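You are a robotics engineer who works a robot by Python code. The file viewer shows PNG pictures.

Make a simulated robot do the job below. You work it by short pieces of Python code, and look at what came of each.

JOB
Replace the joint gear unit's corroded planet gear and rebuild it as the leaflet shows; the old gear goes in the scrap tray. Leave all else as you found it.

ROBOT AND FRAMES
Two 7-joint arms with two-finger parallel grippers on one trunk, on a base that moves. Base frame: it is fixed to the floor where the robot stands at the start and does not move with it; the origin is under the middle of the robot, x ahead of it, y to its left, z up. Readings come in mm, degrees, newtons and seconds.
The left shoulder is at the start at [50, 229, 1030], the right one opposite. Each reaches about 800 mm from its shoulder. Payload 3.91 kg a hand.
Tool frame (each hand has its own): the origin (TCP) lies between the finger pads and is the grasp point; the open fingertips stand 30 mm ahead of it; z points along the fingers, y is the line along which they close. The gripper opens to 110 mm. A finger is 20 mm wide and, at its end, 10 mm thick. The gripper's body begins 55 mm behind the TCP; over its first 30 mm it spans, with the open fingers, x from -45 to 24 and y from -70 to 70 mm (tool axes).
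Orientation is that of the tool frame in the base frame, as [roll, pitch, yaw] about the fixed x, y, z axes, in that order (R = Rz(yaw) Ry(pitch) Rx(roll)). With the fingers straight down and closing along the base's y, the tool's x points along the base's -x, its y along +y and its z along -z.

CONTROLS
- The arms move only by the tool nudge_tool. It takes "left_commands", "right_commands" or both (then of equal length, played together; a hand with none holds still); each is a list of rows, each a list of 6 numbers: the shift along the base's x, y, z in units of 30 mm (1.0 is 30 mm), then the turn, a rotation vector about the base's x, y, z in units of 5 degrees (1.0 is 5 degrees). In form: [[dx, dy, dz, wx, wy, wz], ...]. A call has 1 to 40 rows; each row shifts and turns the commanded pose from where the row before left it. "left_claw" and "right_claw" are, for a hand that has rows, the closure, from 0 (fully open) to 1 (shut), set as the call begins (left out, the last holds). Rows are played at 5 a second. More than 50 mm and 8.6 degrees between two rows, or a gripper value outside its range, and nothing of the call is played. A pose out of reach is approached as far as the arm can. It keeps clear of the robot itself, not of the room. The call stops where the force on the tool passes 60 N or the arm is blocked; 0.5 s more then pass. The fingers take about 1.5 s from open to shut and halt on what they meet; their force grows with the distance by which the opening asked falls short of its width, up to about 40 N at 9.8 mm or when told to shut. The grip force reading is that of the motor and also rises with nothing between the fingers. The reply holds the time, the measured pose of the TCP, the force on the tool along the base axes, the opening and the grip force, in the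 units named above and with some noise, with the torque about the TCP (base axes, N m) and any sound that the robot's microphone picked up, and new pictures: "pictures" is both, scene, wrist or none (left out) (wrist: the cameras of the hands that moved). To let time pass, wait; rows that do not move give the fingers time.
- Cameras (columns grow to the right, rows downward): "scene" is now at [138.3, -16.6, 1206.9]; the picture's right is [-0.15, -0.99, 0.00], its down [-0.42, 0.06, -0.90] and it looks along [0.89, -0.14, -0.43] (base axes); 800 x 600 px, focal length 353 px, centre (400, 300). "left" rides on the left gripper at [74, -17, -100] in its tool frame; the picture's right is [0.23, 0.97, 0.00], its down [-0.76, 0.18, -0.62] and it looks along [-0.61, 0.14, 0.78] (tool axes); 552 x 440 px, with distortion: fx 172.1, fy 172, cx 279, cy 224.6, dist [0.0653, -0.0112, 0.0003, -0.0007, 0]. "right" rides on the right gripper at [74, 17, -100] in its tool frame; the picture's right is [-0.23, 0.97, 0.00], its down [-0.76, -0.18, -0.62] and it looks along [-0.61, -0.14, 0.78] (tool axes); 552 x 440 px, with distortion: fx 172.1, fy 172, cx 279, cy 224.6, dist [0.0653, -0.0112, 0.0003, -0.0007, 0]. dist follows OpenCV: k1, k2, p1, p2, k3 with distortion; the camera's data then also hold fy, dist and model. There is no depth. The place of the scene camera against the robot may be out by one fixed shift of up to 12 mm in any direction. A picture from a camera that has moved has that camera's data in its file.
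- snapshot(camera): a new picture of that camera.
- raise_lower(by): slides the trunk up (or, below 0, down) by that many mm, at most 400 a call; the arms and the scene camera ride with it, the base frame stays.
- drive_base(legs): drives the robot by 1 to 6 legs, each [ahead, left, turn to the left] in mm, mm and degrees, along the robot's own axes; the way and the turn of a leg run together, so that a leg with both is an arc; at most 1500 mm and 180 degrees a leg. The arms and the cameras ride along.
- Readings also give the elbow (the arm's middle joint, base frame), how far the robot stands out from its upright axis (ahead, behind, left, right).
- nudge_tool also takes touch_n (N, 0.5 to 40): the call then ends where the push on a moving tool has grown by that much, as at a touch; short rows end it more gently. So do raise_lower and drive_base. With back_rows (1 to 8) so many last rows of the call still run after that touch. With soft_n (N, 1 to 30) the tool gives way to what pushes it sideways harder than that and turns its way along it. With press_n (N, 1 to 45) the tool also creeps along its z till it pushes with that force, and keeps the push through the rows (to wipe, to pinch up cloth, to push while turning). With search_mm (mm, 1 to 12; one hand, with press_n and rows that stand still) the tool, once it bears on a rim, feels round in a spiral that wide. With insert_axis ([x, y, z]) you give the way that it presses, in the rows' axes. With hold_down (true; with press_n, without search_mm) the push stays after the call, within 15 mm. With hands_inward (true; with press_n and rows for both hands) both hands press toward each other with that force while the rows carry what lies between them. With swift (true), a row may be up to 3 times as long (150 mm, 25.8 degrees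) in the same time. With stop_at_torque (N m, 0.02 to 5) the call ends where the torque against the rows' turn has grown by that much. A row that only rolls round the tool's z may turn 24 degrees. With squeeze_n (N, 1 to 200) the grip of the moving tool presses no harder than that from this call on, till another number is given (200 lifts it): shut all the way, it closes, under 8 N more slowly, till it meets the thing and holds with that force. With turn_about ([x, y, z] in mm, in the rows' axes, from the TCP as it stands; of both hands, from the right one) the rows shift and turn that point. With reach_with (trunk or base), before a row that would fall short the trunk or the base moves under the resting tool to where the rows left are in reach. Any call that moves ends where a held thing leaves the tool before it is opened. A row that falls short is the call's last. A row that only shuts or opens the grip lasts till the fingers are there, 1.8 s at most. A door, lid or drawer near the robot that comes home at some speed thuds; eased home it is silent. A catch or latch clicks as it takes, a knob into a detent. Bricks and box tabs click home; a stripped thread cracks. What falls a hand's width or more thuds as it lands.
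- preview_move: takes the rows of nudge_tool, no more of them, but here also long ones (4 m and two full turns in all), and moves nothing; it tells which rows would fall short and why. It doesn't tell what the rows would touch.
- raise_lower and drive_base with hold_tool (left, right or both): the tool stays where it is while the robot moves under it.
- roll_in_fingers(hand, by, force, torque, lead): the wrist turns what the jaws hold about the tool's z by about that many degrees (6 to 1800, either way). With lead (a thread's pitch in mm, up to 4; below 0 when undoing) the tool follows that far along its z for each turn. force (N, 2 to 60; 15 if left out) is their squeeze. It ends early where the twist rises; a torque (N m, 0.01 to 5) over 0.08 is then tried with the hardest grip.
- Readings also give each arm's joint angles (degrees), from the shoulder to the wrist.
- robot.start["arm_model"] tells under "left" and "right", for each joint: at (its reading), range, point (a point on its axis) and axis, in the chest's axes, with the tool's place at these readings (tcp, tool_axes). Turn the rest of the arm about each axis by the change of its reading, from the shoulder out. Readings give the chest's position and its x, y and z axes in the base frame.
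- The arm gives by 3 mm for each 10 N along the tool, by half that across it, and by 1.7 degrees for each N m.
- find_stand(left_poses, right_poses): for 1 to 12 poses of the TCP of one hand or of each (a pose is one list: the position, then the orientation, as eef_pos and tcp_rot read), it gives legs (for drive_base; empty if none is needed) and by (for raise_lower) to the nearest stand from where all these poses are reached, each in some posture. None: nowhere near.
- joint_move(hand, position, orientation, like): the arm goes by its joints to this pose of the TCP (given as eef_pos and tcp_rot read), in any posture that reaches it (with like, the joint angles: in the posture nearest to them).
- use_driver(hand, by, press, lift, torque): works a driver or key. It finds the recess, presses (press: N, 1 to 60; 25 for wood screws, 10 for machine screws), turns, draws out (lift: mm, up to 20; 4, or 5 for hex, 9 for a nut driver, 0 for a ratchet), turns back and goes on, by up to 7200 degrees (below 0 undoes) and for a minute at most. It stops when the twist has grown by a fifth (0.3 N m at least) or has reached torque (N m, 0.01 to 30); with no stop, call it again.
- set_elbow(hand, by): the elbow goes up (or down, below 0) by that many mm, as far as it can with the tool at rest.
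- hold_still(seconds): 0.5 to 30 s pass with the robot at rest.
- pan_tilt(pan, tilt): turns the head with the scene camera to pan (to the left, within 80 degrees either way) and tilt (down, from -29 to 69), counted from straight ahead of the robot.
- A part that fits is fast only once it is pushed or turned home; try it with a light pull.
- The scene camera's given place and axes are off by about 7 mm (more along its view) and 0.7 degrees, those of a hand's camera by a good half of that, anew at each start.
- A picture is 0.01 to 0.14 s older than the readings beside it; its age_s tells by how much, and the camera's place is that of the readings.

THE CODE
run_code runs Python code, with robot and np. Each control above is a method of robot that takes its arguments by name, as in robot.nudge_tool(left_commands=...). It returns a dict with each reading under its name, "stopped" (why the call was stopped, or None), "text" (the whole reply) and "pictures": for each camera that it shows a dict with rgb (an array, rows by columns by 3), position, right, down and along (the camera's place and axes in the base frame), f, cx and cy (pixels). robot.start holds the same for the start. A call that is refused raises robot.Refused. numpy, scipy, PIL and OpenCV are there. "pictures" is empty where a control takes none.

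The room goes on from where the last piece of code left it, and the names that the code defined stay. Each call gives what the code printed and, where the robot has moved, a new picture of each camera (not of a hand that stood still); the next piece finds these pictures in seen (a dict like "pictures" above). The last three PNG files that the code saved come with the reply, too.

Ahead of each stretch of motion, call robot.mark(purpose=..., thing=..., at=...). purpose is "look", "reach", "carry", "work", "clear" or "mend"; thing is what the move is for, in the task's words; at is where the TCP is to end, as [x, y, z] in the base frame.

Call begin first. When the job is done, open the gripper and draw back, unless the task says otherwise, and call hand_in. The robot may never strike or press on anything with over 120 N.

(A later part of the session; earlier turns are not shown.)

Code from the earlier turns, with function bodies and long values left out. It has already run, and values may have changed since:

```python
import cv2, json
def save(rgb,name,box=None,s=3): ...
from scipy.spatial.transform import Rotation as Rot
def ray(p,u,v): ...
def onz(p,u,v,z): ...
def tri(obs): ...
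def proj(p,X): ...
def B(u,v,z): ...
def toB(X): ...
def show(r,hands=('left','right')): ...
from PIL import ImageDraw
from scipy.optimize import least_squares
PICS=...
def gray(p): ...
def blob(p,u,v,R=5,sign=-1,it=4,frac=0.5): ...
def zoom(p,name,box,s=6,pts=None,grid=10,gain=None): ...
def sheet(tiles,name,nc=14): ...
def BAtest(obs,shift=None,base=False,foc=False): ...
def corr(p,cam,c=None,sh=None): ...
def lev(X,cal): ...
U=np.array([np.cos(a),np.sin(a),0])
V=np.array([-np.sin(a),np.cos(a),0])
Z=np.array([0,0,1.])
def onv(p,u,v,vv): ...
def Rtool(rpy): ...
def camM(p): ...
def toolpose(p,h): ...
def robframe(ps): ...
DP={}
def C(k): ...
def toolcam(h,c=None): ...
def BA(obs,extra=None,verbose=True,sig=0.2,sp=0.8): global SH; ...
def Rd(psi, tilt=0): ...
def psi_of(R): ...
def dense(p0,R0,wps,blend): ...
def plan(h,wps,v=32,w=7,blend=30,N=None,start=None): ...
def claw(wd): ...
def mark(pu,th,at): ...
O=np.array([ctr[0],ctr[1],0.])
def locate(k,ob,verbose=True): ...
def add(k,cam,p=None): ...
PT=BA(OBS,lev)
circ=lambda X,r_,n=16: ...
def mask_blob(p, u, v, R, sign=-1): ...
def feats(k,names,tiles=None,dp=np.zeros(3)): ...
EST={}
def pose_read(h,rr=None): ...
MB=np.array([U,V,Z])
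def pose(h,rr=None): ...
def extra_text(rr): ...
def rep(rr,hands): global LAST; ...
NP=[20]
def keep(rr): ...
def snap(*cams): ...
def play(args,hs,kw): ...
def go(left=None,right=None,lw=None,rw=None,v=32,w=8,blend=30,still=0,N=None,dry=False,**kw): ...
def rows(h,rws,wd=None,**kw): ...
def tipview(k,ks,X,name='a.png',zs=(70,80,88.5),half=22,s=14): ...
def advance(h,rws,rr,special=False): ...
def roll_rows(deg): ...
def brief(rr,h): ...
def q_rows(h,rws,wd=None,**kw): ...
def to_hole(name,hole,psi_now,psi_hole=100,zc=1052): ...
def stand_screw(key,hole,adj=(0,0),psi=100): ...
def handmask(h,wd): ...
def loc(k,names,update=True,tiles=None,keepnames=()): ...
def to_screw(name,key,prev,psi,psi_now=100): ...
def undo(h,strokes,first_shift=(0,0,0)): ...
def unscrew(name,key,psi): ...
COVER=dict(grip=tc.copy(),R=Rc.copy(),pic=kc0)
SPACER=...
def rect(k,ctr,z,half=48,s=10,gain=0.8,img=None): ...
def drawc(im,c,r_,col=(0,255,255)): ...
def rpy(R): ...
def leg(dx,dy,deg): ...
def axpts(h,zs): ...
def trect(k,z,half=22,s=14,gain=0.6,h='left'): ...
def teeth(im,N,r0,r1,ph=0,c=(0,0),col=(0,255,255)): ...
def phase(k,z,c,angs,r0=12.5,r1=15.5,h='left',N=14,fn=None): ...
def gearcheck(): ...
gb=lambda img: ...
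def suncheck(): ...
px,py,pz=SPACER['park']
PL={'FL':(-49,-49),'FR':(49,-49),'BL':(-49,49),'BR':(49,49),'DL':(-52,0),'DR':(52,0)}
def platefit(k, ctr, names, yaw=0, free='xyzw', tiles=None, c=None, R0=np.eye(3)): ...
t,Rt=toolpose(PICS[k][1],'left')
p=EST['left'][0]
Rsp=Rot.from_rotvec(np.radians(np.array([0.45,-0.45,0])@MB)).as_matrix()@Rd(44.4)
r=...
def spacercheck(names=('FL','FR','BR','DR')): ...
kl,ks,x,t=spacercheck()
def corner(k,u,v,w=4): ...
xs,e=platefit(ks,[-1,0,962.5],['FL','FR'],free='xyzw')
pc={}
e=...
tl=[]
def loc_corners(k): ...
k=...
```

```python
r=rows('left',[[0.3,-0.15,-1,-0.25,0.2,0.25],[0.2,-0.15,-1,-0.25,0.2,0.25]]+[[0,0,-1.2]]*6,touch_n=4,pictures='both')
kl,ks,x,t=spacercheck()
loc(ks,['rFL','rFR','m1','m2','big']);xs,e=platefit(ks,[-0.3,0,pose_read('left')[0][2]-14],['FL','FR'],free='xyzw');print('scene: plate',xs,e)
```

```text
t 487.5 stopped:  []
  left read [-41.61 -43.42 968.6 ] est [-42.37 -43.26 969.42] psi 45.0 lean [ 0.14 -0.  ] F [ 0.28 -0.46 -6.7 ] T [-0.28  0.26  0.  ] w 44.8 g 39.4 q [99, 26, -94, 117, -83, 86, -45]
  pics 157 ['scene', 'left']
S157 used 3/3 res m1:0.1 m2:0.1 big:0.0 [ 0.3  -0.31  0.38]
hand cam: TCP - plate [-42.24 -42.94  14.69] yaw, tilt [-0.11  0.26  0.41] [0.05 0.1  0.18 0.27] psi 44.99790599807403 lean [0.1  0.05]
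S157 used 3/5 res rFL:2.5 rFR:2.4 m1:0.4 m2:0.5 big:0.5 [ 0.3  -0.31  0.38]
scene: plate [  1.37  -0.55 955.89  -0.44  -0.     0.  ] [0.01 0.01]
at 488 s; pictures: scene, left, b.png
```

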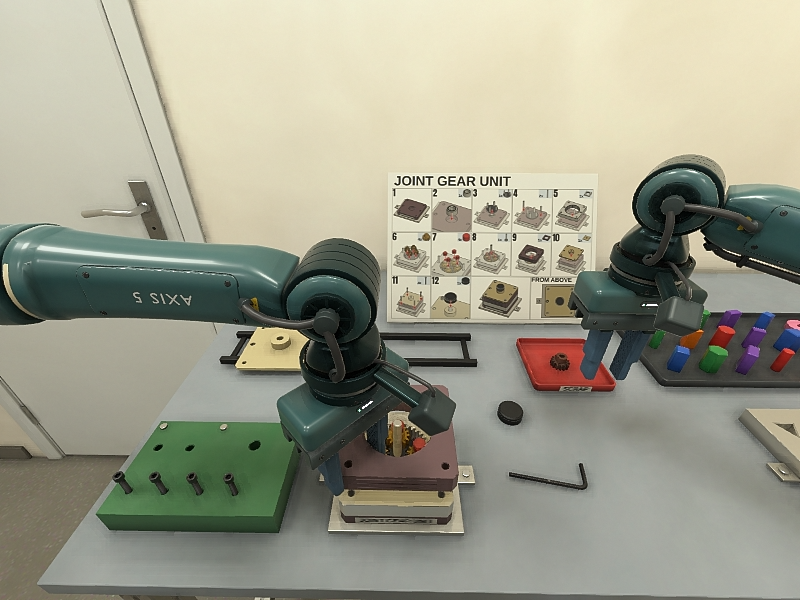

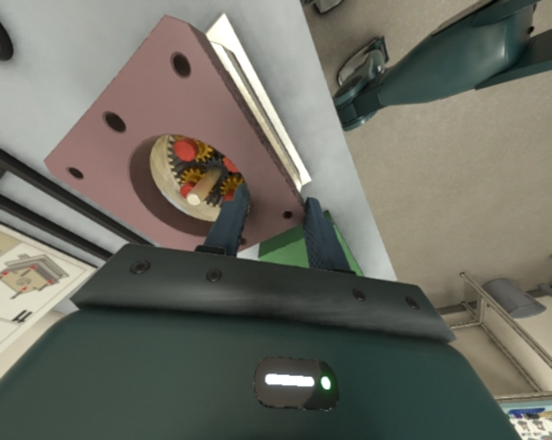

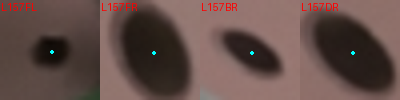

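```python
r=rows('left',[[-0.4,0.1,-1],[-0.4,0.1,-1.5],[0,0,-2]]+[[0,0,-3]]*6+[[0,0,-1.5]]*7,touch_n=4.5,pictures='both')
ks='S%d'%NP[0];loc(ks,['m1','m2','big']);xs,e=platefit(ks,[-0.3,0,pose_read('left')[0][2]-14],['FL','FR'],free='xyzw');print('scene: plate',xs,e)
zoom(PICS[ks][1],'a.png',(320,400,470,535),7,gain=0.7)
```

```text
t 490.9 stopped: stopped in row 15 (left hand): the force on the tool changed by as much as was asked; the commanded pose now l []
  left read [-43.84 -43.39 942.8 ] est [-43.17 -43.06 942.8 ] psi 45.0 lean [0.21 0.07] F [ 0.63 -0.1  -5.2 ] T [-0.34  0.27  0.01] w 44.8 g 39.2 q [96, 27, -96, 118, -86, 84, -45]
  pics 158 ['scene', 'left']
S158 used 3/3 res m1:0.1 m2:0.1 big:0.0 [ 0.14 -0.09  0.11]
scene: plate [ -0.48  -0.02 928.37  -0.48   0.     0.  ] [0. 0.]
at 491 s; pictures: scene, left, a.png
```

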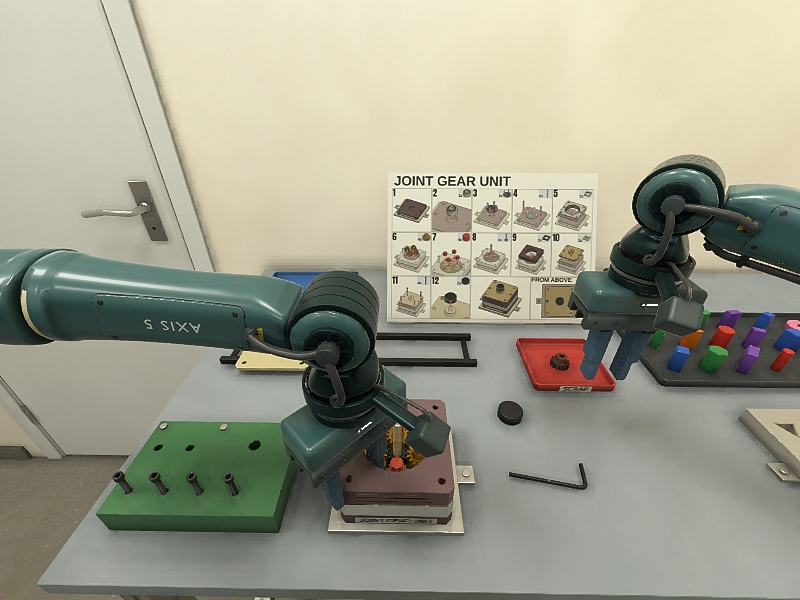

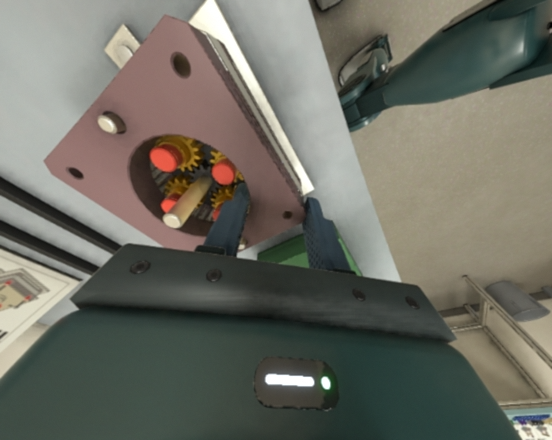

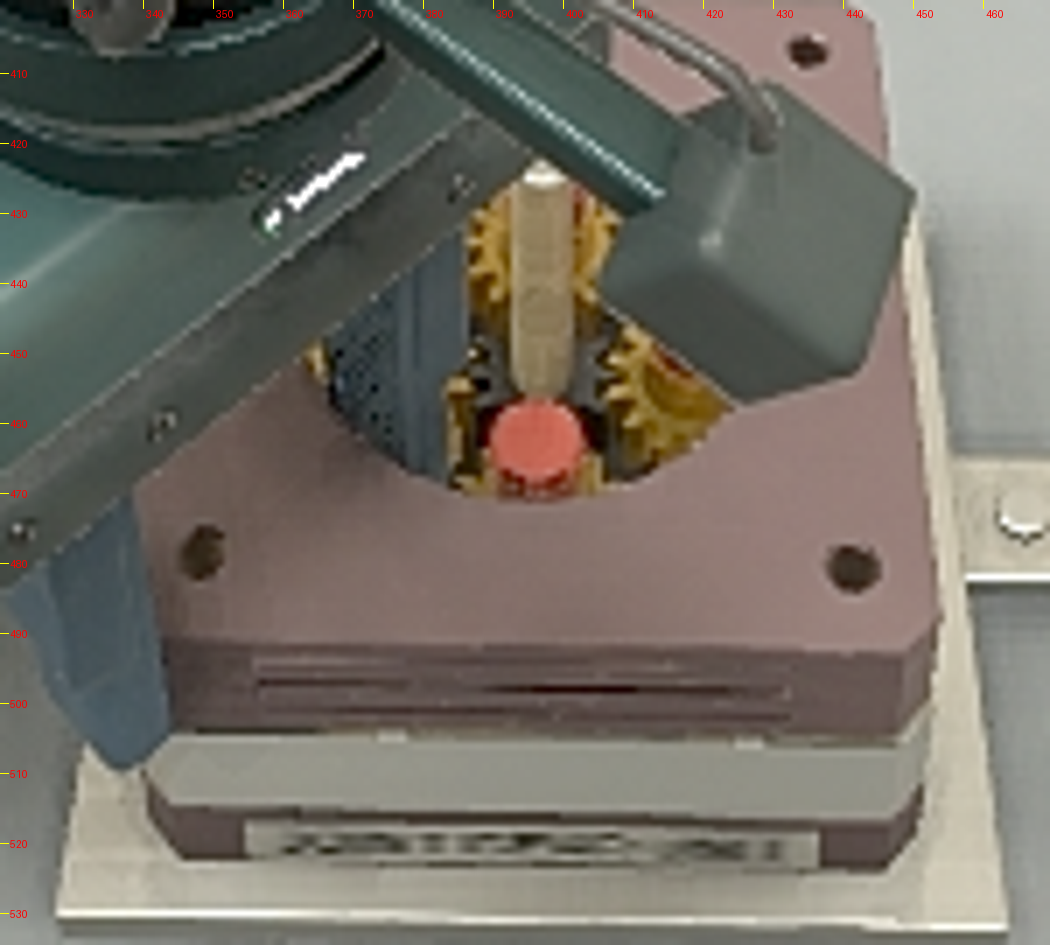

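```python
r=rows('left',[[0.15,-0.15,-1.2,-0.15,0.1,0.2],[0,0,-1.3,-0.15,0.1,0],[0,0,0],[0,0,0]],pictures='both')
ks='S%d'%NP[0];loc(ks,['m1','m2','big']);xs,e=platefit(ks,[-0.3,0,926.5],['FL','FR','BR'],free='xyw');print('scene: plate',xs,e)
zoom(PICS[ks][1],'a.png',(320,400,470,535),7,gain=0.7)
```

```text
t 491.8 stopped:  []
  left read [-43.53 -43.44 942.8 ] est [-43.02 -43.21 940.3 ] psi 45.0 lean [ 0.28 -0.  ] Fm [-0.52  0.86  2.51] T [-0.33  0.27 -0.04] w 44.8 g 39.7 q [96, 27, -96, 118, -87, 84, -45]
  pics 159 ['scene', 'left']
S159 used 3/3 res m1:0.0 m2:0.1 big:0.1 [ 0.24 -0.28  0.29]
scene: plate [ -0.42   0.82 926.5   -0.18   0.    -0.  ] [0.35 0.25 0.11]
at 492 s; pictures: scene, a.png
```

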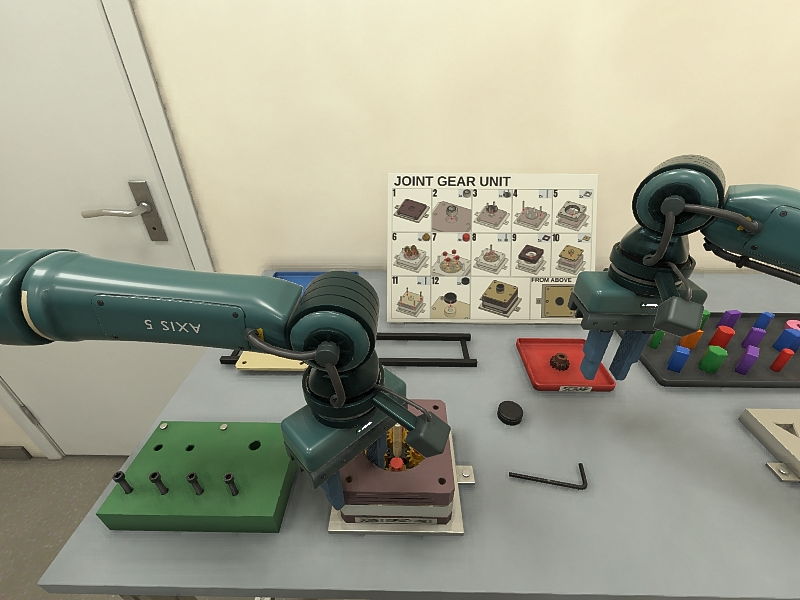

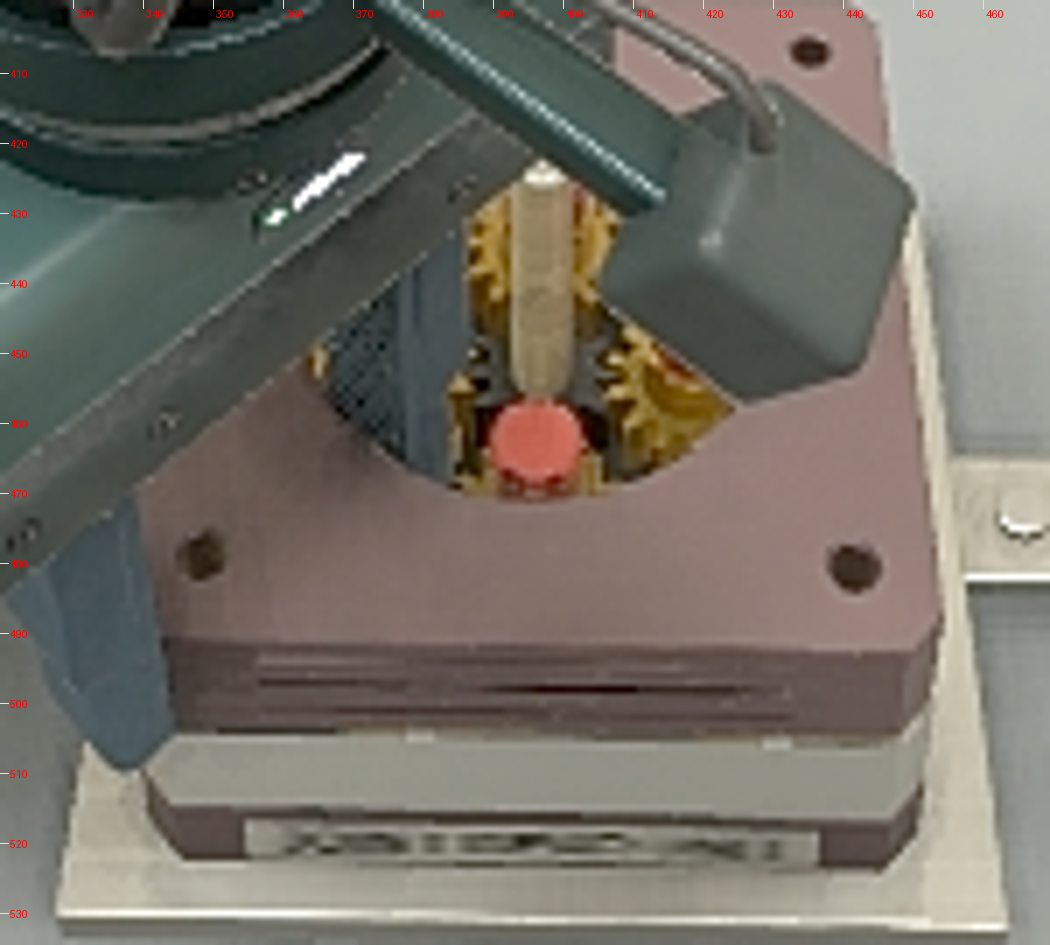

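```python
mark('clear','spacer housing',[-43,-43,985])
r=rows('left',[[0,0,0.5],[0,0,0],[0,0,0]],wd=50,pictures='both')
kl='L%d'%NP[0];ks='S%d'%NP[0];loc(ks,['m1','m2','big']);xs,e=platefit(ks,[-0.3,0,926.5],['FL','FR','BR'],free='xyw');print('scene: plate',xs,e)
xs,e=platefit('S86',[-0.3,0,926.5],['FL','FR','BR'],free='xyw');print('scene before',xs,e)
sheet([zoom(PICS[k][1],None,(80,90,320,260),3.3,gain=0.7,grid=20) for k in(kl,'L89')]+[zoom(PICS[ks][1],None,(330,450,462,535),6,gain=0.7),zoom(PICS['S86'][1],None,(326,450,458,535),6,gain=0.7)],'a.png',2)
```

```text
t 493.2 stopped:  []
  left read [-43.04 -43.36 940.6 ] est [-43.02 -43.21 940.8 ] psi 45.0 lean [ 0.14 -0.  ] Fm [-0.18 -0.37 -0.1 ] T [ 0.01 -0.02 -0.02] w 50.0 g 0.0 q [96, 26, -96, 117, -87, 84, -45]
  pics 160 ['scene', 'left']
S160 used 3/3 res m1:0.0 m2:0.1 big:0.1 [ 0.24 -0.27  0.3 ]
scene: plate [ -0.23   0.88 926.5   -0.28  -0.     0.  ] [0.25 0.46 0.2 ]
scene before [ -0.45  -0.23 926.5    0.06  -0.     0.  ] [0.05 0.06 0.16]
at 493 s; pictures: scene, left, a.png
```

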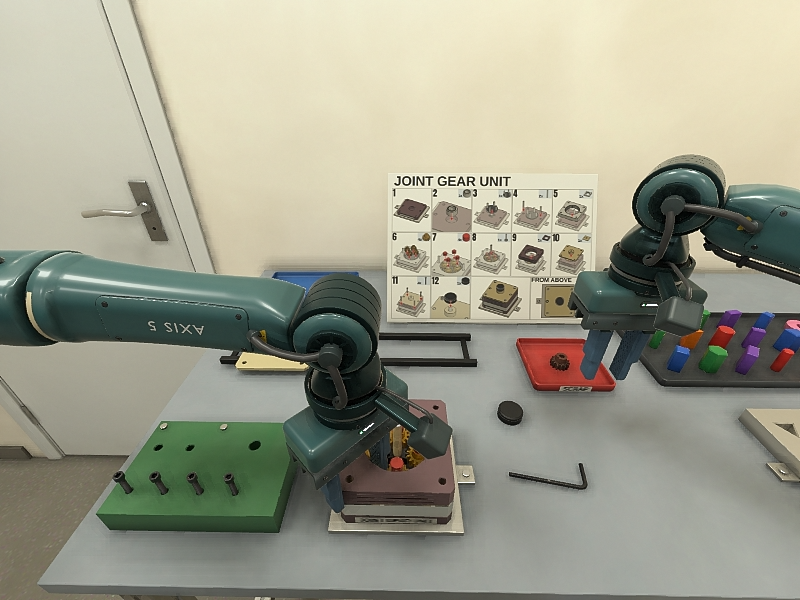

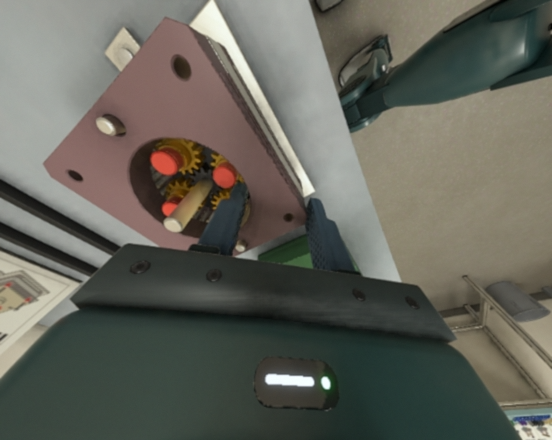

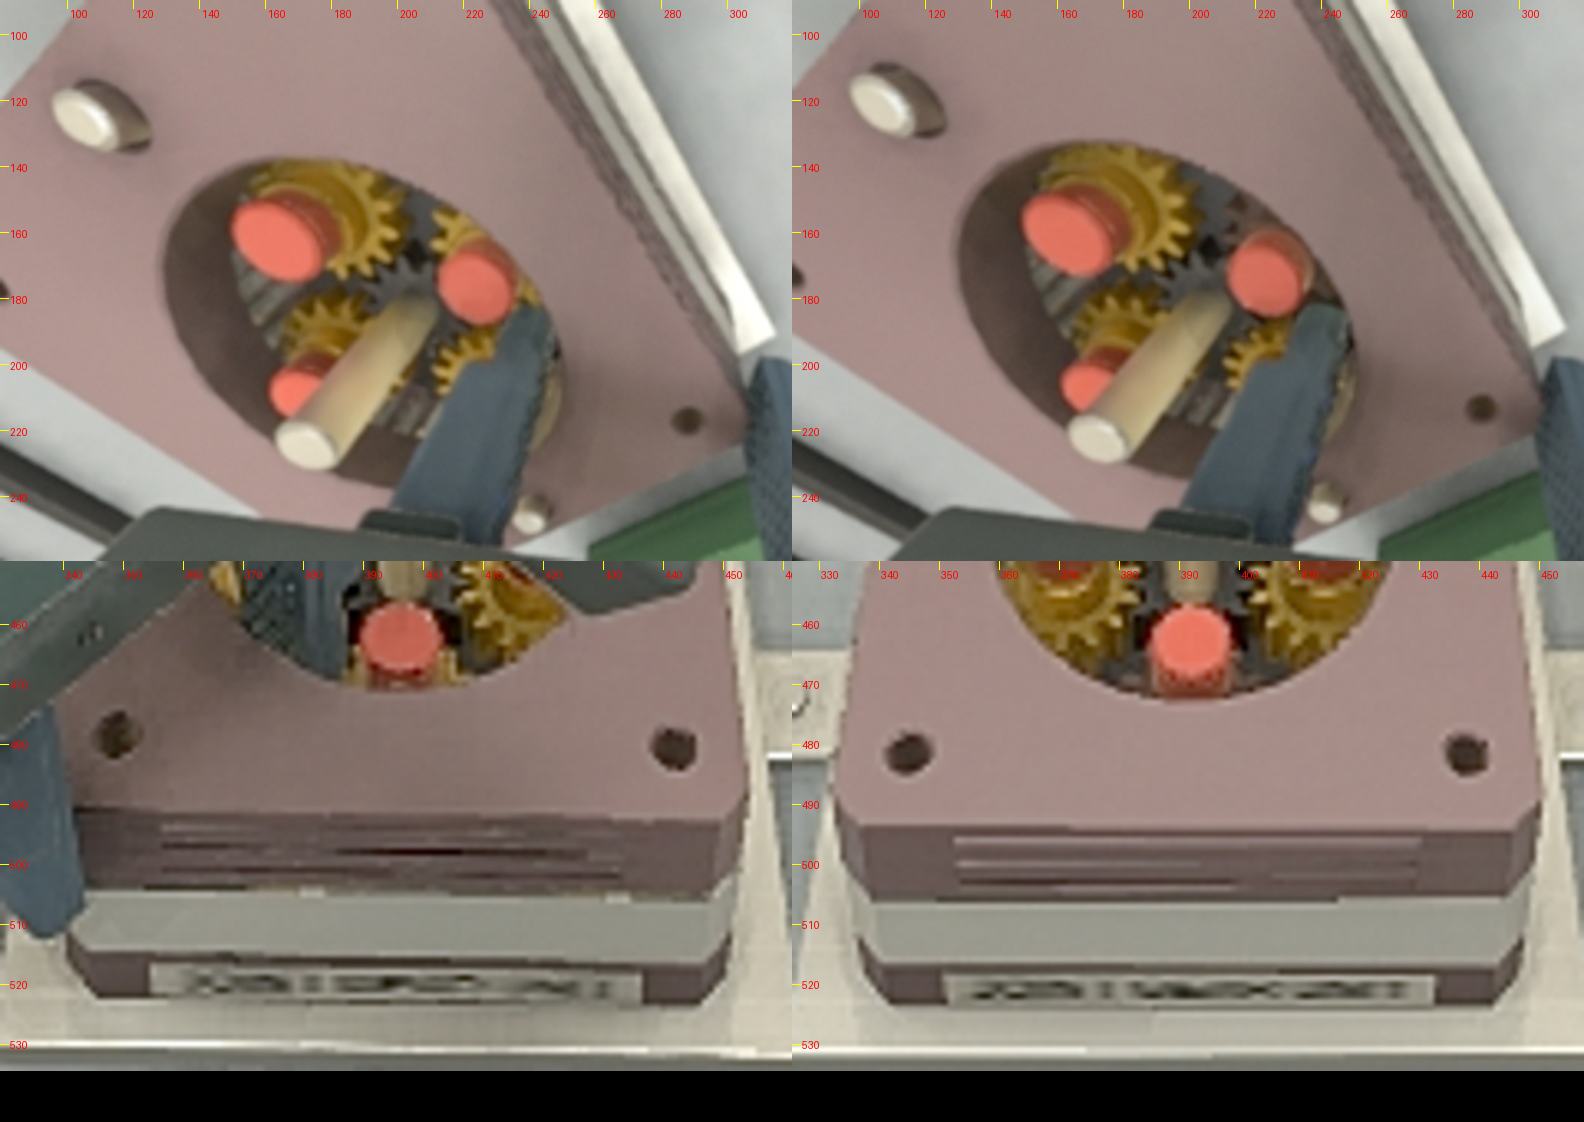

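```python
def redblob(k,u,v,R):
    p=dict(PICS[k][1]);a_=np.asarray(p['rgb']).astype(float);p['rgb']=np.repeat(a_[...,0:1],3,2);return mask_blob(p,u,v,R,1)
ref={'dR':None}
tl=[];ob={}
for k in('L89','L160'):
    o={}
    for n,(u,v),R_,f_ in (('dR',(107,123),9,0),('dL',(241,245),4.5,0),('shaft',(173,223),8,0),('capR',(164,161),12,1),('capF',(224,175),10,1)):
        q=redblob(k,u,v,R_) if f_ else mask_blob(PICS[k][1],u,v,R_,1);o[n]=q
        tl.append(zoom(PICS[k][1],None,(u-18,v-18,u+18,v+18),4,[q],grid=0))
    ob[k]=o
sheet(tl,'a.png',5)
zs=dict(dR=932.7,dL=932.7,shaft=959.6,capR=924.4,capF=924.4)
for n in zs: PT['t_'+n]=onz(C('L89'),*ob['L89'][n],zs[n]);print(n,toB(PT['t_'+n]))
DP.pop('L160',None);locate('L160',[('L160','t_'+n,*ob['L160'][n]) for n in('dR','dL','capR','capF')])
for k in('L89','L160'): print(k,platefit(k,[-0.3,0,926.5],['FL','FR','BR'],free='xyzw'),platefit(k,[-0.3,0,926.5],['FL','FR','BR'],free='xyw'))
```

```text
dR [ 51.74  -0.37 932.7 ]
dL [-51.88  -0.35 932.7 ]
shaft [ -0.24  -0.56 959.6 ]
capR [ 25.96  -0.51 924.4 ]
capF [  0.59 -26.42 924.4 ]
L160 dp [ 0.83  1.06 -1.27] res {'t_dR': (0.3, -1.2), 't_dL': (1.6, -0.4), 't_capR': (-0.8, 1.1), 't_capF': (-0.3, 0.5)}
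   TCP in map [-41.65 -41.56 938.54] reading [-43.02 -43.21 940.8 ] psi 45.0 lean [0.23 0.09]
L89 (array([ -0.24,  -0.18, 926.52,   0.22,  -0.  ,   0.  ]), array([0.32, 0.19, 0.16])) (array([ -0.23,  -0.17, 926.5 ,   0.22,  -0.  ,   0.  ]), array([0.31, 0.2 , 0.16]))
L160 (array([ -0.52,   1.3 , 925.88,  -0.15,  -0.  ,   0.  ]), array([0.33, 0.19, 0.16])) (array([ -0.68,   0.98, 926.5 ,  -0.12,  -0.  ,   0.  ]), array([0.83, 0.06, 0.51]))
at 493 s; pictures: a.png
```

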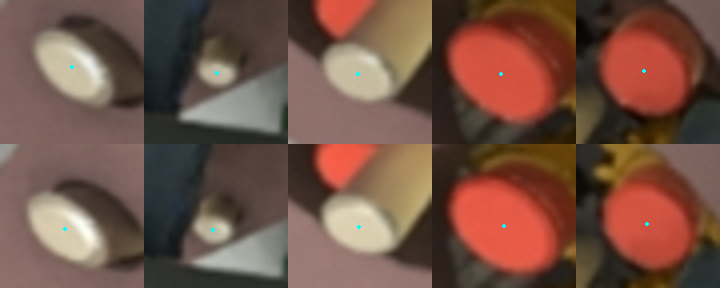

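```python
mark('mend','spacer housing',[-42.6,-43,940.6])
r=rows('left',[[-0.3,-0.4,0.5],[0,0,0],[0,0,0]],wd=0)
def spacer_now():
    ks='S%d'%NP[0];loc(ks,['m1','m2','big']);xs,e=platefit(ks,[-0.3,0,926.5],['FL','FR','BR'],free='xyw');print('scene: plate',xs,e);return xs
r=rows('left',[[0.15,-0.7,0.3,0,0,0.2],[0.15,-0.7,0.3,0,0,0.2],[0,0,0],[0,0,0]],pictures='both');xs=spacer_now()
```

```text
t 494.2 stopped:  []
  left read [-44.31 -43.07 939.7 ] est [-43.32 -43.61 941.3 ] psi 45.1 lean [ 0.21 -0.07] Fm [-0.18 -0.02 -0.2 ] T [ 0.01 -0.04 -0.01] w 45.2 g 39.9 q [96, 26, -96, 118, -87, 84, -45]
t 495.9 stopped:  []
  left read [-43.69 -44.89 940.5 ] est [-43.02 -45.01 941.9 ] psi 45.5 lean [ 0.   -0.28] Fm [ 0.12  0.89 -0.49] T [0.02 0.1  0.02] w 45.2 g 39.0 q [96, 26, -96, 118, -87, 84, -44]
  pics 162 ['scene', 'left']
S162 used 3/3 res m1:0.0 m2:0.1 big:0.1 [ 0.29 -0.29  0.3 ]
scene: plate [ -0.19  -0.17 926.5   -0.76  -0.     0.  ] [0.33 0.74 0.21]
at 496 s; pictures: scene, left
```

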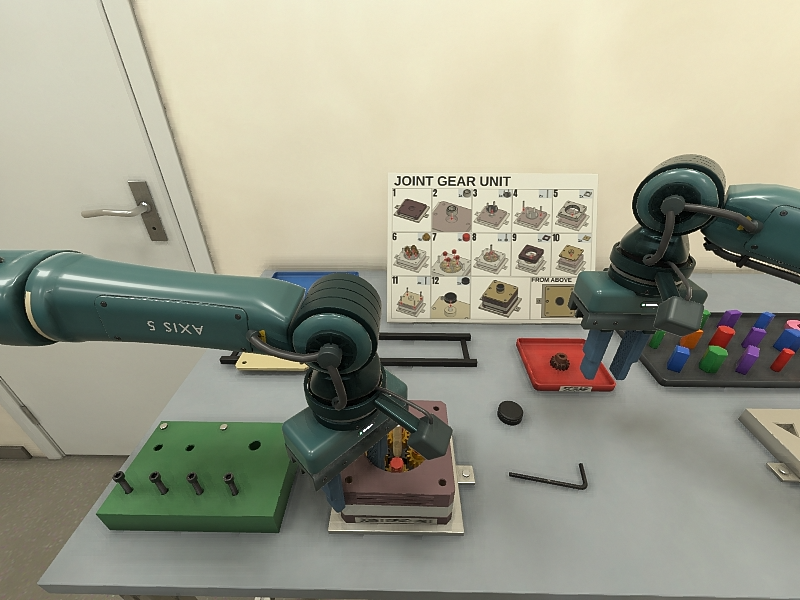

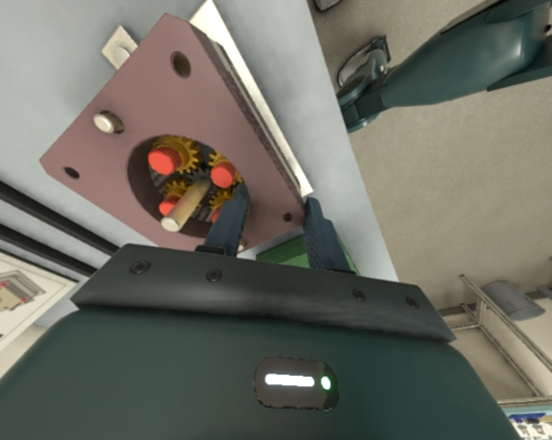

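```python
def edgefit(k,P0_,P1_,z,w=3,ch=None):
    # finds the edge near the bench-frame segment P0-P1 at height z; gives offset at both ends (to the left of the direction)
    P0_=np.array(P0_,float);P1_=np.array(P1_,float);d=(P1_-P0_);L=np.linalg.norm(d);d/=L;n=np.array([-d[1],d[0]])
    s=np.linspace(0,L,60);o=np.linspace(-w,w,61);g=(gray(PICS[k][1]) if ch is None else ch(np.asarray(PICS[k][1]['rgb']).astype(float))).astype(np.float32)
    Q=P0_+s[:,None,None]*d+o[None,:,None]*n;X=O+Q[...,0:1]*U+Q[...,1:2]*V+z*Z
    m=proj(C(k),X.reshape(-1,3)).astype(np.float32).reshape(60,61,2);I=cv2.remap(g,m[...,0],m[...,1],cv2.INTER_CUBIC)
    G=np.diff(I,axis=1);sg=np.sign(G.mean(0)[np.abs(G.mean(0)).argmax()]);G=np.clip(G*sg,0,None)**2;oc=(o[1:]+o[:-1])/2
    e=(G*oc).sum(1)/G.sum(1);a_=np.polyfit(s-L/2,e,1)
    return round(a_[1],2),round(np.degrees(a_[0]),2)
for k in('S86','S160','S162'):
    print(k,'front (offset +v, yaw)',edgefit(k,(-40,-62.2),(52,-62.2),926.5),'ring front bottom',edgefit(k,(-40,-62.2),(52,-62.2),883,w=2.5))
print(platefit('L162',[-0.3,0,926.5],['FL','FR','BR'],free='xyzw'),psi_of(toolpose(PICS['L162'][1],'left')[1]))
sheet([zoom(PICS['S162'][1],None,(330,395,462,535),6,gain=0.7),zoom(PICS['S160'][1],None,(330,395,462,535),6,gain=0.7)],'a.png',2)
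```

```text
S86 front (offset +v, yaw) (np.float64(-1.27), np.float64(0.26)) ring front bottom (np.float64(-1.78), np.float64(0.22))
S160 front (offset +v, yaw) (np.float64(0.97), np.float64(0.47)) ring front bottom (np.float64(-0.6), np.float64(-0.29))
S162 front (offset +v, yaw) (np.float64(-0.51), np.float64(0.1)) ring front bottom (np.float64(-0.59), np.float64(-0.33))
(array([ -1.69,  -0.87, 927.26,  -0.42,  -0.  ,   0.  ]), array([0.76, 0.18, 0.26])) 45.34370123134204
at 496 s; pictures: a.png
```

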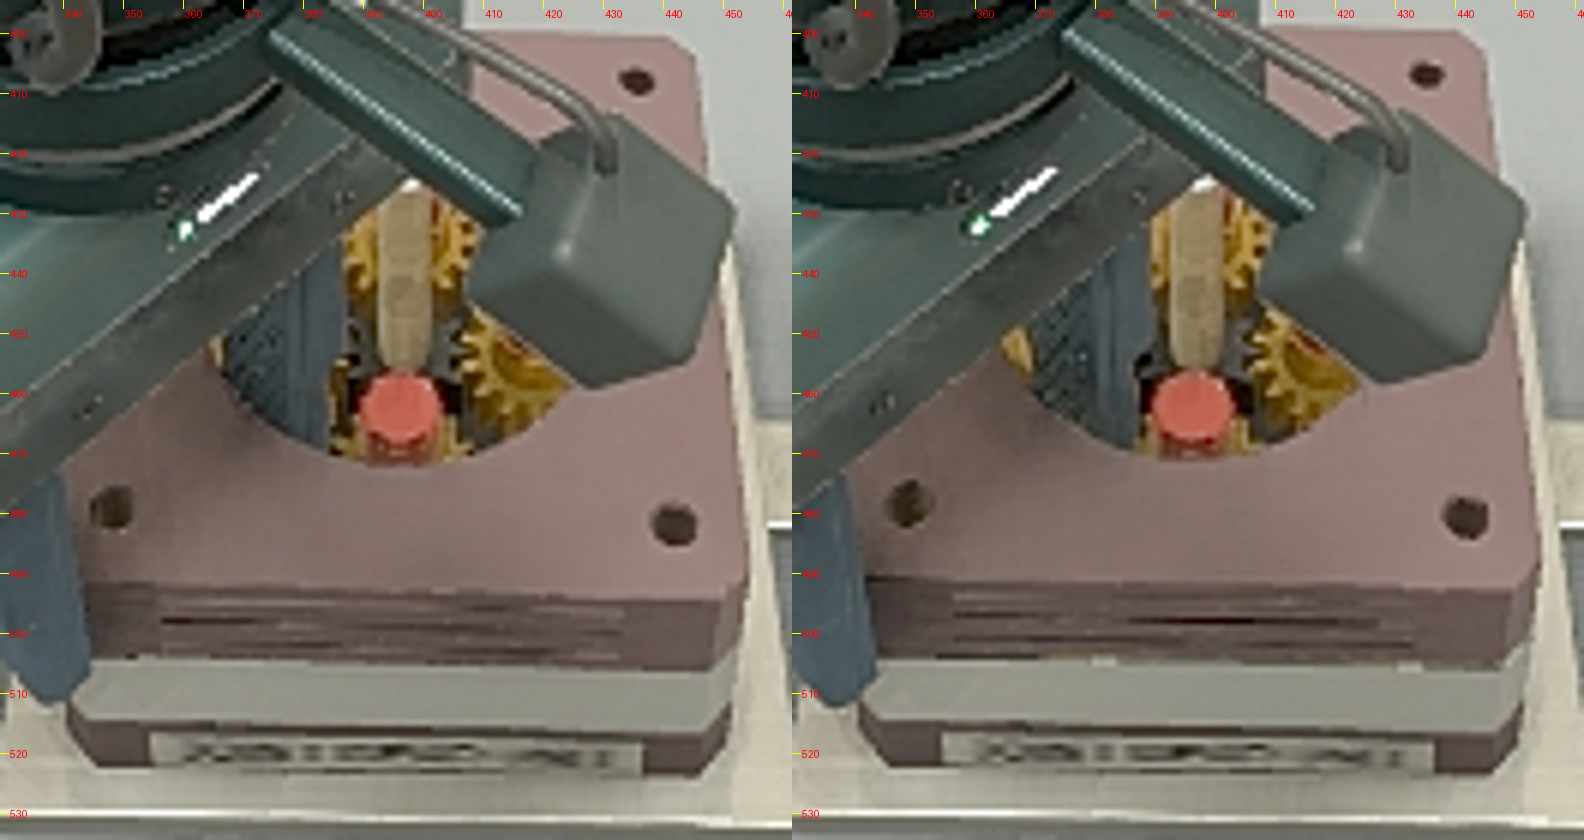

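```python
r=rows('left',[[0.3,-0.3,0.2,0,0,0.42],[0.3,-0.3,0.2,0,0,0.42],[0,0,0],[0,0,0]],pictures='both');xs=spacer_now()
kl='L%d'%NP[0];print(platefit(kl,[-0.3,0,926.5],['FL','FR','BR'],free='xyzw'),psi_of(toolpose(PICS[kl][1],'left')[1]))
```

```text
t 496.8 stopped:  []
  left read [-41.   -44.63 940.7 ] est [-42.42 -45.61 942.3 ] psi 46.3 lean [-0.14 -0.29] Fm [-0.82 -0.86 -0.34] T [ 0.06  0.03 -0.05] w 45.2 g 39.5 q [96, 26, -96, 117, -86, 84, -43]
  pics 163 ['scene', 'left']
S163 used 3/3 res m1:0.0 m2:0.1 big:0.1 [ 0.32 -0.33  0.34]
scene: plate [  1.06  -0.27 926.5    0.15  -0.     0.  ] [0.2  0.31 0.23]
(array([ -1.54,  -1.  , 927.57,   0.42,  -0.  ,   0.  ]), array([0.81, 0.18, 0.28])) 46.171976920345514
at 497 s; pictures: scene
```

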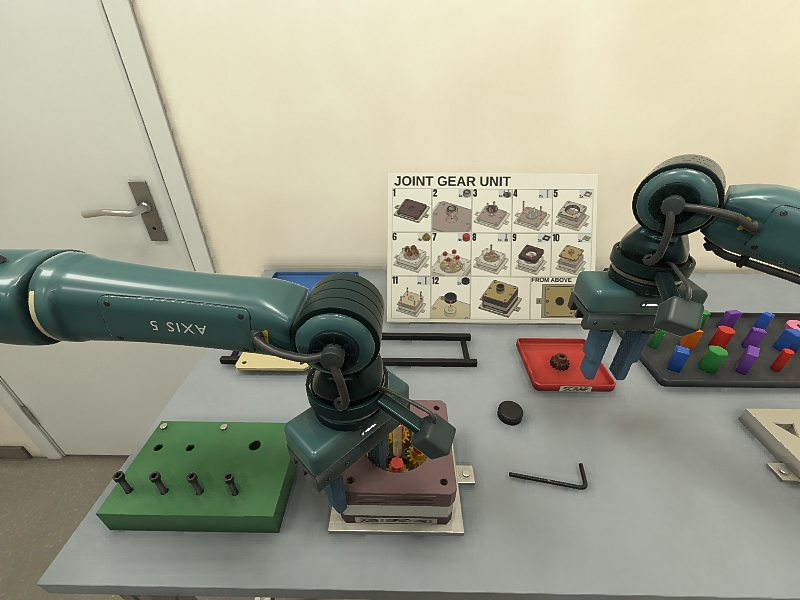

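```python
r=rows('left',[[-0.4,0,0],[-0.35,0,0],[0,0,0],[0,0,0]],pictures='both');xs=spacer_now()
ks='S%d'%NP[0]
def spacer_rel(ks):
    # scene camera fixed on the base plate's tab screw and the green holes
    return platefit(ks,[-0.3,0,926.5],['FL','FR','BR'],free='xyw')
zoom(PICS[ks][1],'a.png',(330,395,472,535),7,gain=0.7)
```

```text
t 497.7 stopped:  []
  left read [-42.29 -44.75 940.6 ] est [-43.17 -45.61 942.3 ] psi 46.2 lean [-0.27 -0.43] Fm [ 0.66 -0.32 -1.31] T [-0.11  0.13 -0.05] w 45.2 g 39.0 q [96, 26, -96, 117, -86, 84, -43]
  pics 164 ['scene', 'left']
S164 used 3/3 res m1:0.1 m2:0.1 big:0.0 [ 0.27 -0.26  0.14]
scene: plate [ -0.1    0.14 926.5   -0.08  -0.     0.  ] [0.31 0.7  0.23]
at 498 s; pictures: scene, a.png
```

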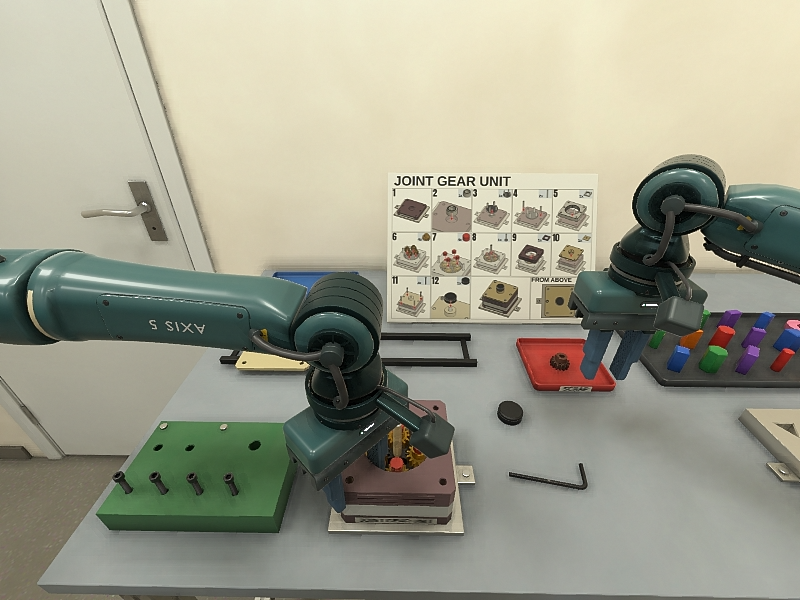

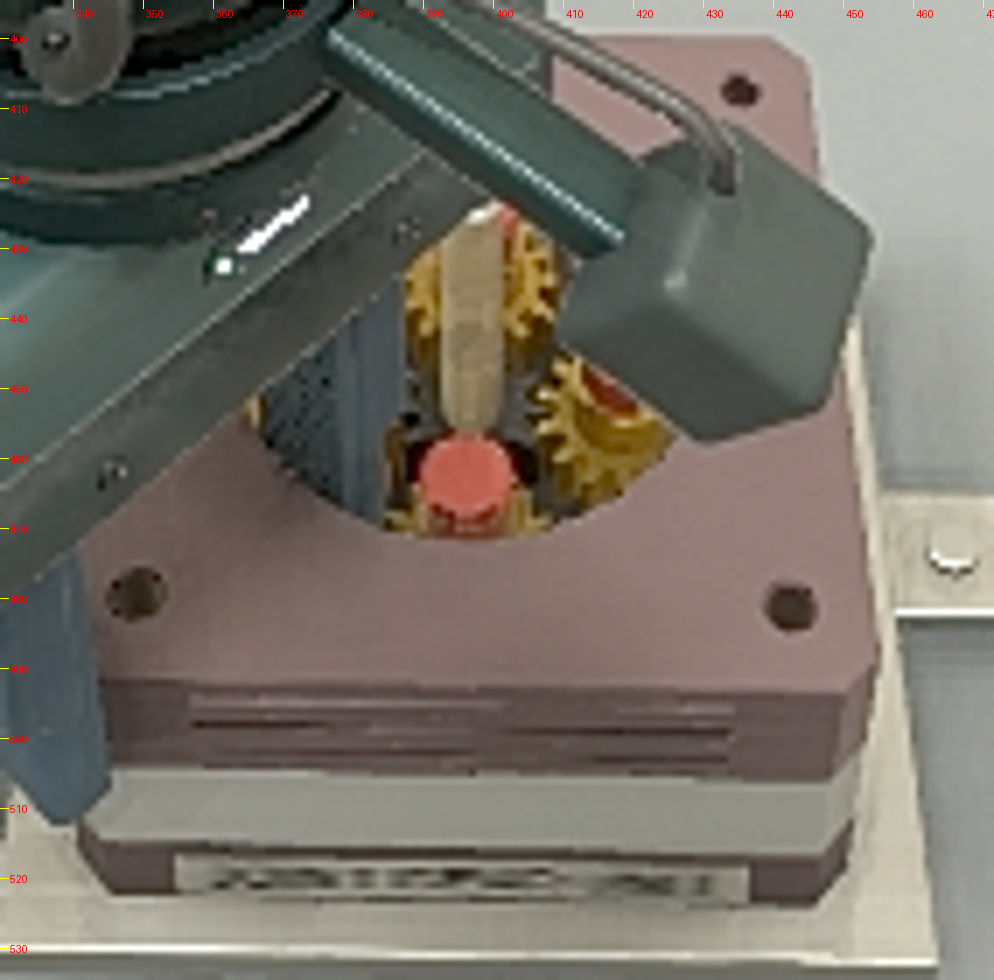

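```python
EST['left'][0]=np.array([-42.6,-44.2,940.8])
mark('clear','spacer housing',[-43,-44,985])
r=rows('left',[[0,0,0]],wd=49.5)
mark('reach','cover',list(COVER['park']))
px,py,pz=COVER['park']
r=go(left=[([-42.6,-44.2,972],Rd(46)),([-50,-35,1005],Rd(42)),([px,py,985],Rd(3)),([px,py,936],Rd(0))],v=28,blend=18,still=2,pictures='both')
ks='S%d'%NP[0];loc(ks,['m1','m2','big'])
print('spacer',platefit(ks,[-0.3,0,926.5],['FL','FR','BR','BL'],free='xyw'))
tl=[]
for k in('L%d'%NP[0],'L86',COVER['pic']):
    t,Rt=toolpose(PICS[k][1],'left');t=toB(t+DP.get(k,0))
    x,e=platefit(k,[t[0],t[1],874.5 if k!=COVER['pic'] else 932.6],['FL','FR']+(['DL','DR'] if k!=COVER['pic'] else []),tiles=tl)
    print(k,x,e,'TCP - plate',t-x[:3],'psi-yaw',psi_of(Rt)-x[3])
sheet(tl,'a.png')
zoom(PICS[ks][1],'b.png',(325,390,472,535),7,gain=0.7)
```

```text
t 498.9 stopped:  []
  left read [-42.56 -44.39 941.  ] est [-42.6 -44.2 940.8] psi 46.3 lean [ 0.22 -0.35] Fm [ 0.21  0.13 -1.14] T [-0.01 -0.01  0.  ] w 49.2 g 0.0 q [96, 26, -96, 118, -86, 84, -44]
t 503.1 stopped:  []
  left read [-215.81  234.49  936.6 ] est [-215.29  234.33  936.09] psi -0.0 lean [-0.1  0.1] Fm [-0.    0.25  0.11] T [-0.02  0.03  0.02] w 49.2 g 0.0 q [91, 21, -93, 44, -88, 89, -157]
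  pics 166 ['scene', 'left']
S166 used 3/3 res m1:0.1 m2:0.1 big:0.1 [ 0.01 -0.1  -0.07]
spacer (array([ -0.36,  -0.41, 926.5 ,   0.21,  -0.  ,   0.  ]), array([0.17, 0.11, 0.07, 0.12]))
L166 [-216.17  235.63  874.53    0.26    0.     -0.  ] [0.1  0.07 0.11 0.06] TCP - plate [ 0.96 -0.02 61.36] psi-yaw -0.36048722963920643
L86 [-216.83  233.97  875.35    0.38   -0.     -0.  ] [0.07 0.14 0.15 0.26] TCP - plate [ 0.28  0.42 34.03] psi-yaw -0.37387456703160094
L83 [ -0.59  -0.38 933.34   0.27  -0.     0.  ] [0. 0.] TCP - plate [ 0.71  0.31 34.16] psi-yaw -0.3324497113056124
at 503 s; pictures: scene, left, a.png, b.png
```

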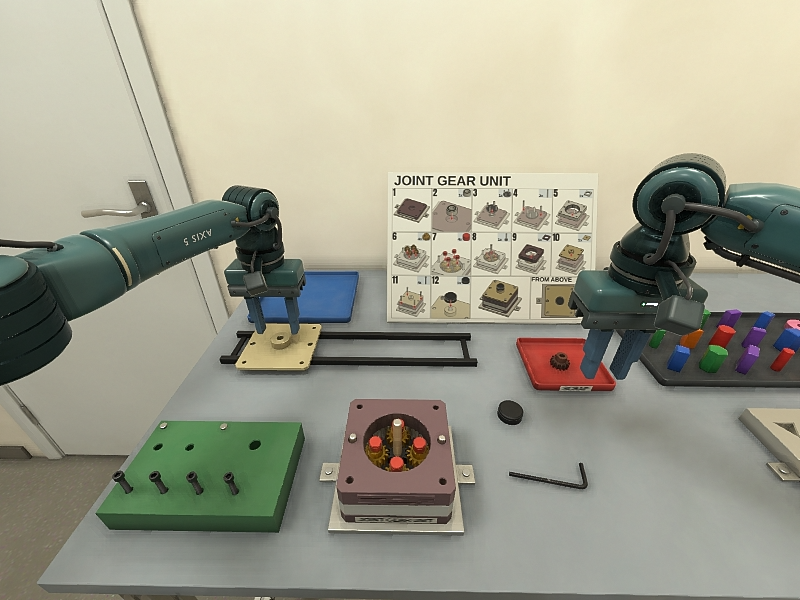

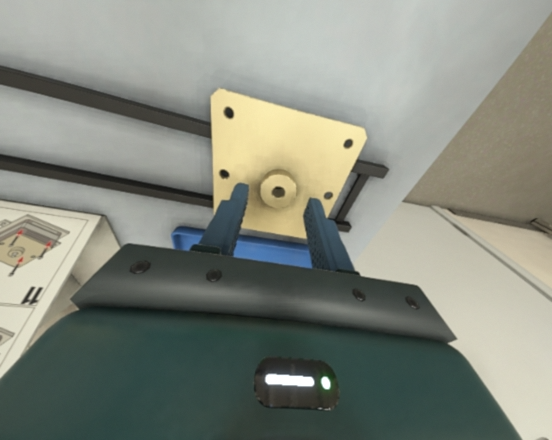

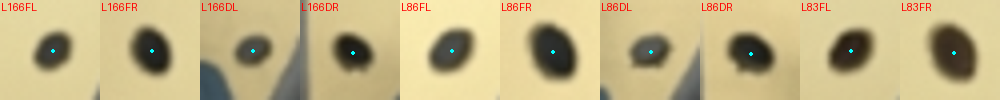

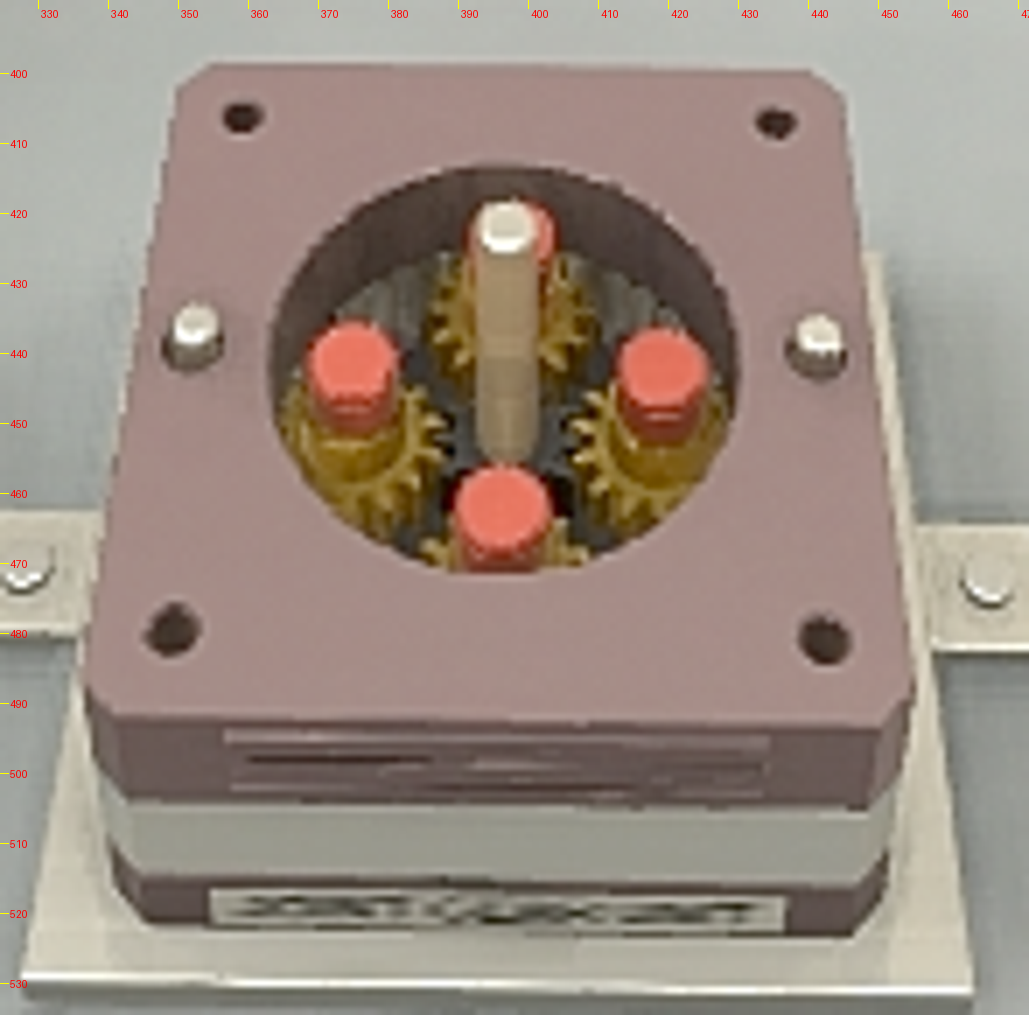

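```python
r=rows('left',[[-0.4,0.3,-3],[0,0,-6],[0,0,-7],[0,0,-6],[0,0,-3],[0,0,-1.6]],wd=44,touch_n=4)
r=rows('left',[[0,0,0]]*2,wd=0,pictures='wrist')
assert 32<r['left_width']<35
k='L%d'%NP[0];t,Rt=toolpose(PICS[k][1],'left');t=toB(t)
x,e=platefit(k,[t[0],t[1],874.5],['FL','FR','DL','DR']);print(k,x,e,'TCP - plate',t-x[:3],'psi-yaw',psi_of(Rt)-x[3])
dpsi=psi_of(Rt)-x[3]+0.33
mark('carry','cover',[0.1,-0.1,967.4])
p=EST['left'][0]
r=go(left=[([p[0],p[1],975],None),([-90,100,1022],None),([0.1,-0.1,1022],Rd(dpsi)),([0.1,-0.1,1005],Rd(dpsi))],v=26,blend=18,still=2,pictures='both')
def covercheck():
    kl='L%d'%NP[0];ks='S%d'%NP[0];loc(ks,['m1','m2','big'])
    t,Rt=loc(kl,['m1','m2','big'],update=False)
    x,e=platefit(kl,t-[0.4,0.3,34.2],['FL','FR'],free='xyzw');print('hand: cover',x,e)
    xs,e=platefit(ks,[0,0,x[2]],['FL','FR'],free='xyzw');print('scene: cover',xs,e)
    return kl,ks,t,x,xs
kl,ks,t,x,xs=covercheck()
zoom(PICS[ks][1],'b.png',(325,370,472,535),6,gain=0.7)
```

```text
t 504.8 stopped:  []
  left read [-216.13  235.15  909.7 ] est [-215.69  234.63  909.49] psi -0.0 lean [-0.1  0.1] F [-0.25 -0.35  0.2 ] T [-0.01  0.03 -0.04] w 43.9 g 0.0 q [88, 20, -94, 43, -88, 86, -158]
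t 505.5 stopped:  []
  left read [-216.03  235.16  909.7 ] est [-215.69  234.63  909.49] psi -0.0 lean [-0.1  0.1] Fm [-0.14 -0.24  0.43] T [0.02 0.02 0.  ] w 33.3 g 40.0 q [88, 20, -94, 43, -88, 86, -158]
  pics 168 ['left']
L168 [-216.39  234.5   873.52    0.29   -0.     -0.  ] [0.18 0.2  0.13 0.21] TCP - plate [ 0.53  0.15 34.36] psi-yaw -0.38157892370245505
t 509.6 stopped:  []
  left read [  -1.15   -1.64 1006.  ] est [  -0.09   -0.33 1005.15] psi -0.0 lean [-0.1  0.1] Fm [-0.12  0.29 -2.91] T [ 0.02  0.   -0.04] w 33.3 g 40.1 q [100, 18, -90, 102, -80, 91, -96]
  pics 169 ['scene', 'left']
S169 used 3/3 res m1:0.1 m2:0.0 big:0.0 [-0.05 -0.1   0.04]
L169 used 3/3 res m1:0.1 m2:0.2 big:0.2 TCP map [  -0.23   -0.62 1005.28] est was [  -0.09   -0.33 1005.15] lean [0.06 0.02]
hand: cover [ -0.9   -0.61 970.97   0.35   0.    -0.  ] [0. 0.]
scene: cover [ -0.03  -1.24 970.75   0.22   0.    -0.  ] [0. 0.]
at 510 s; pictures: scene, left, b.png
```

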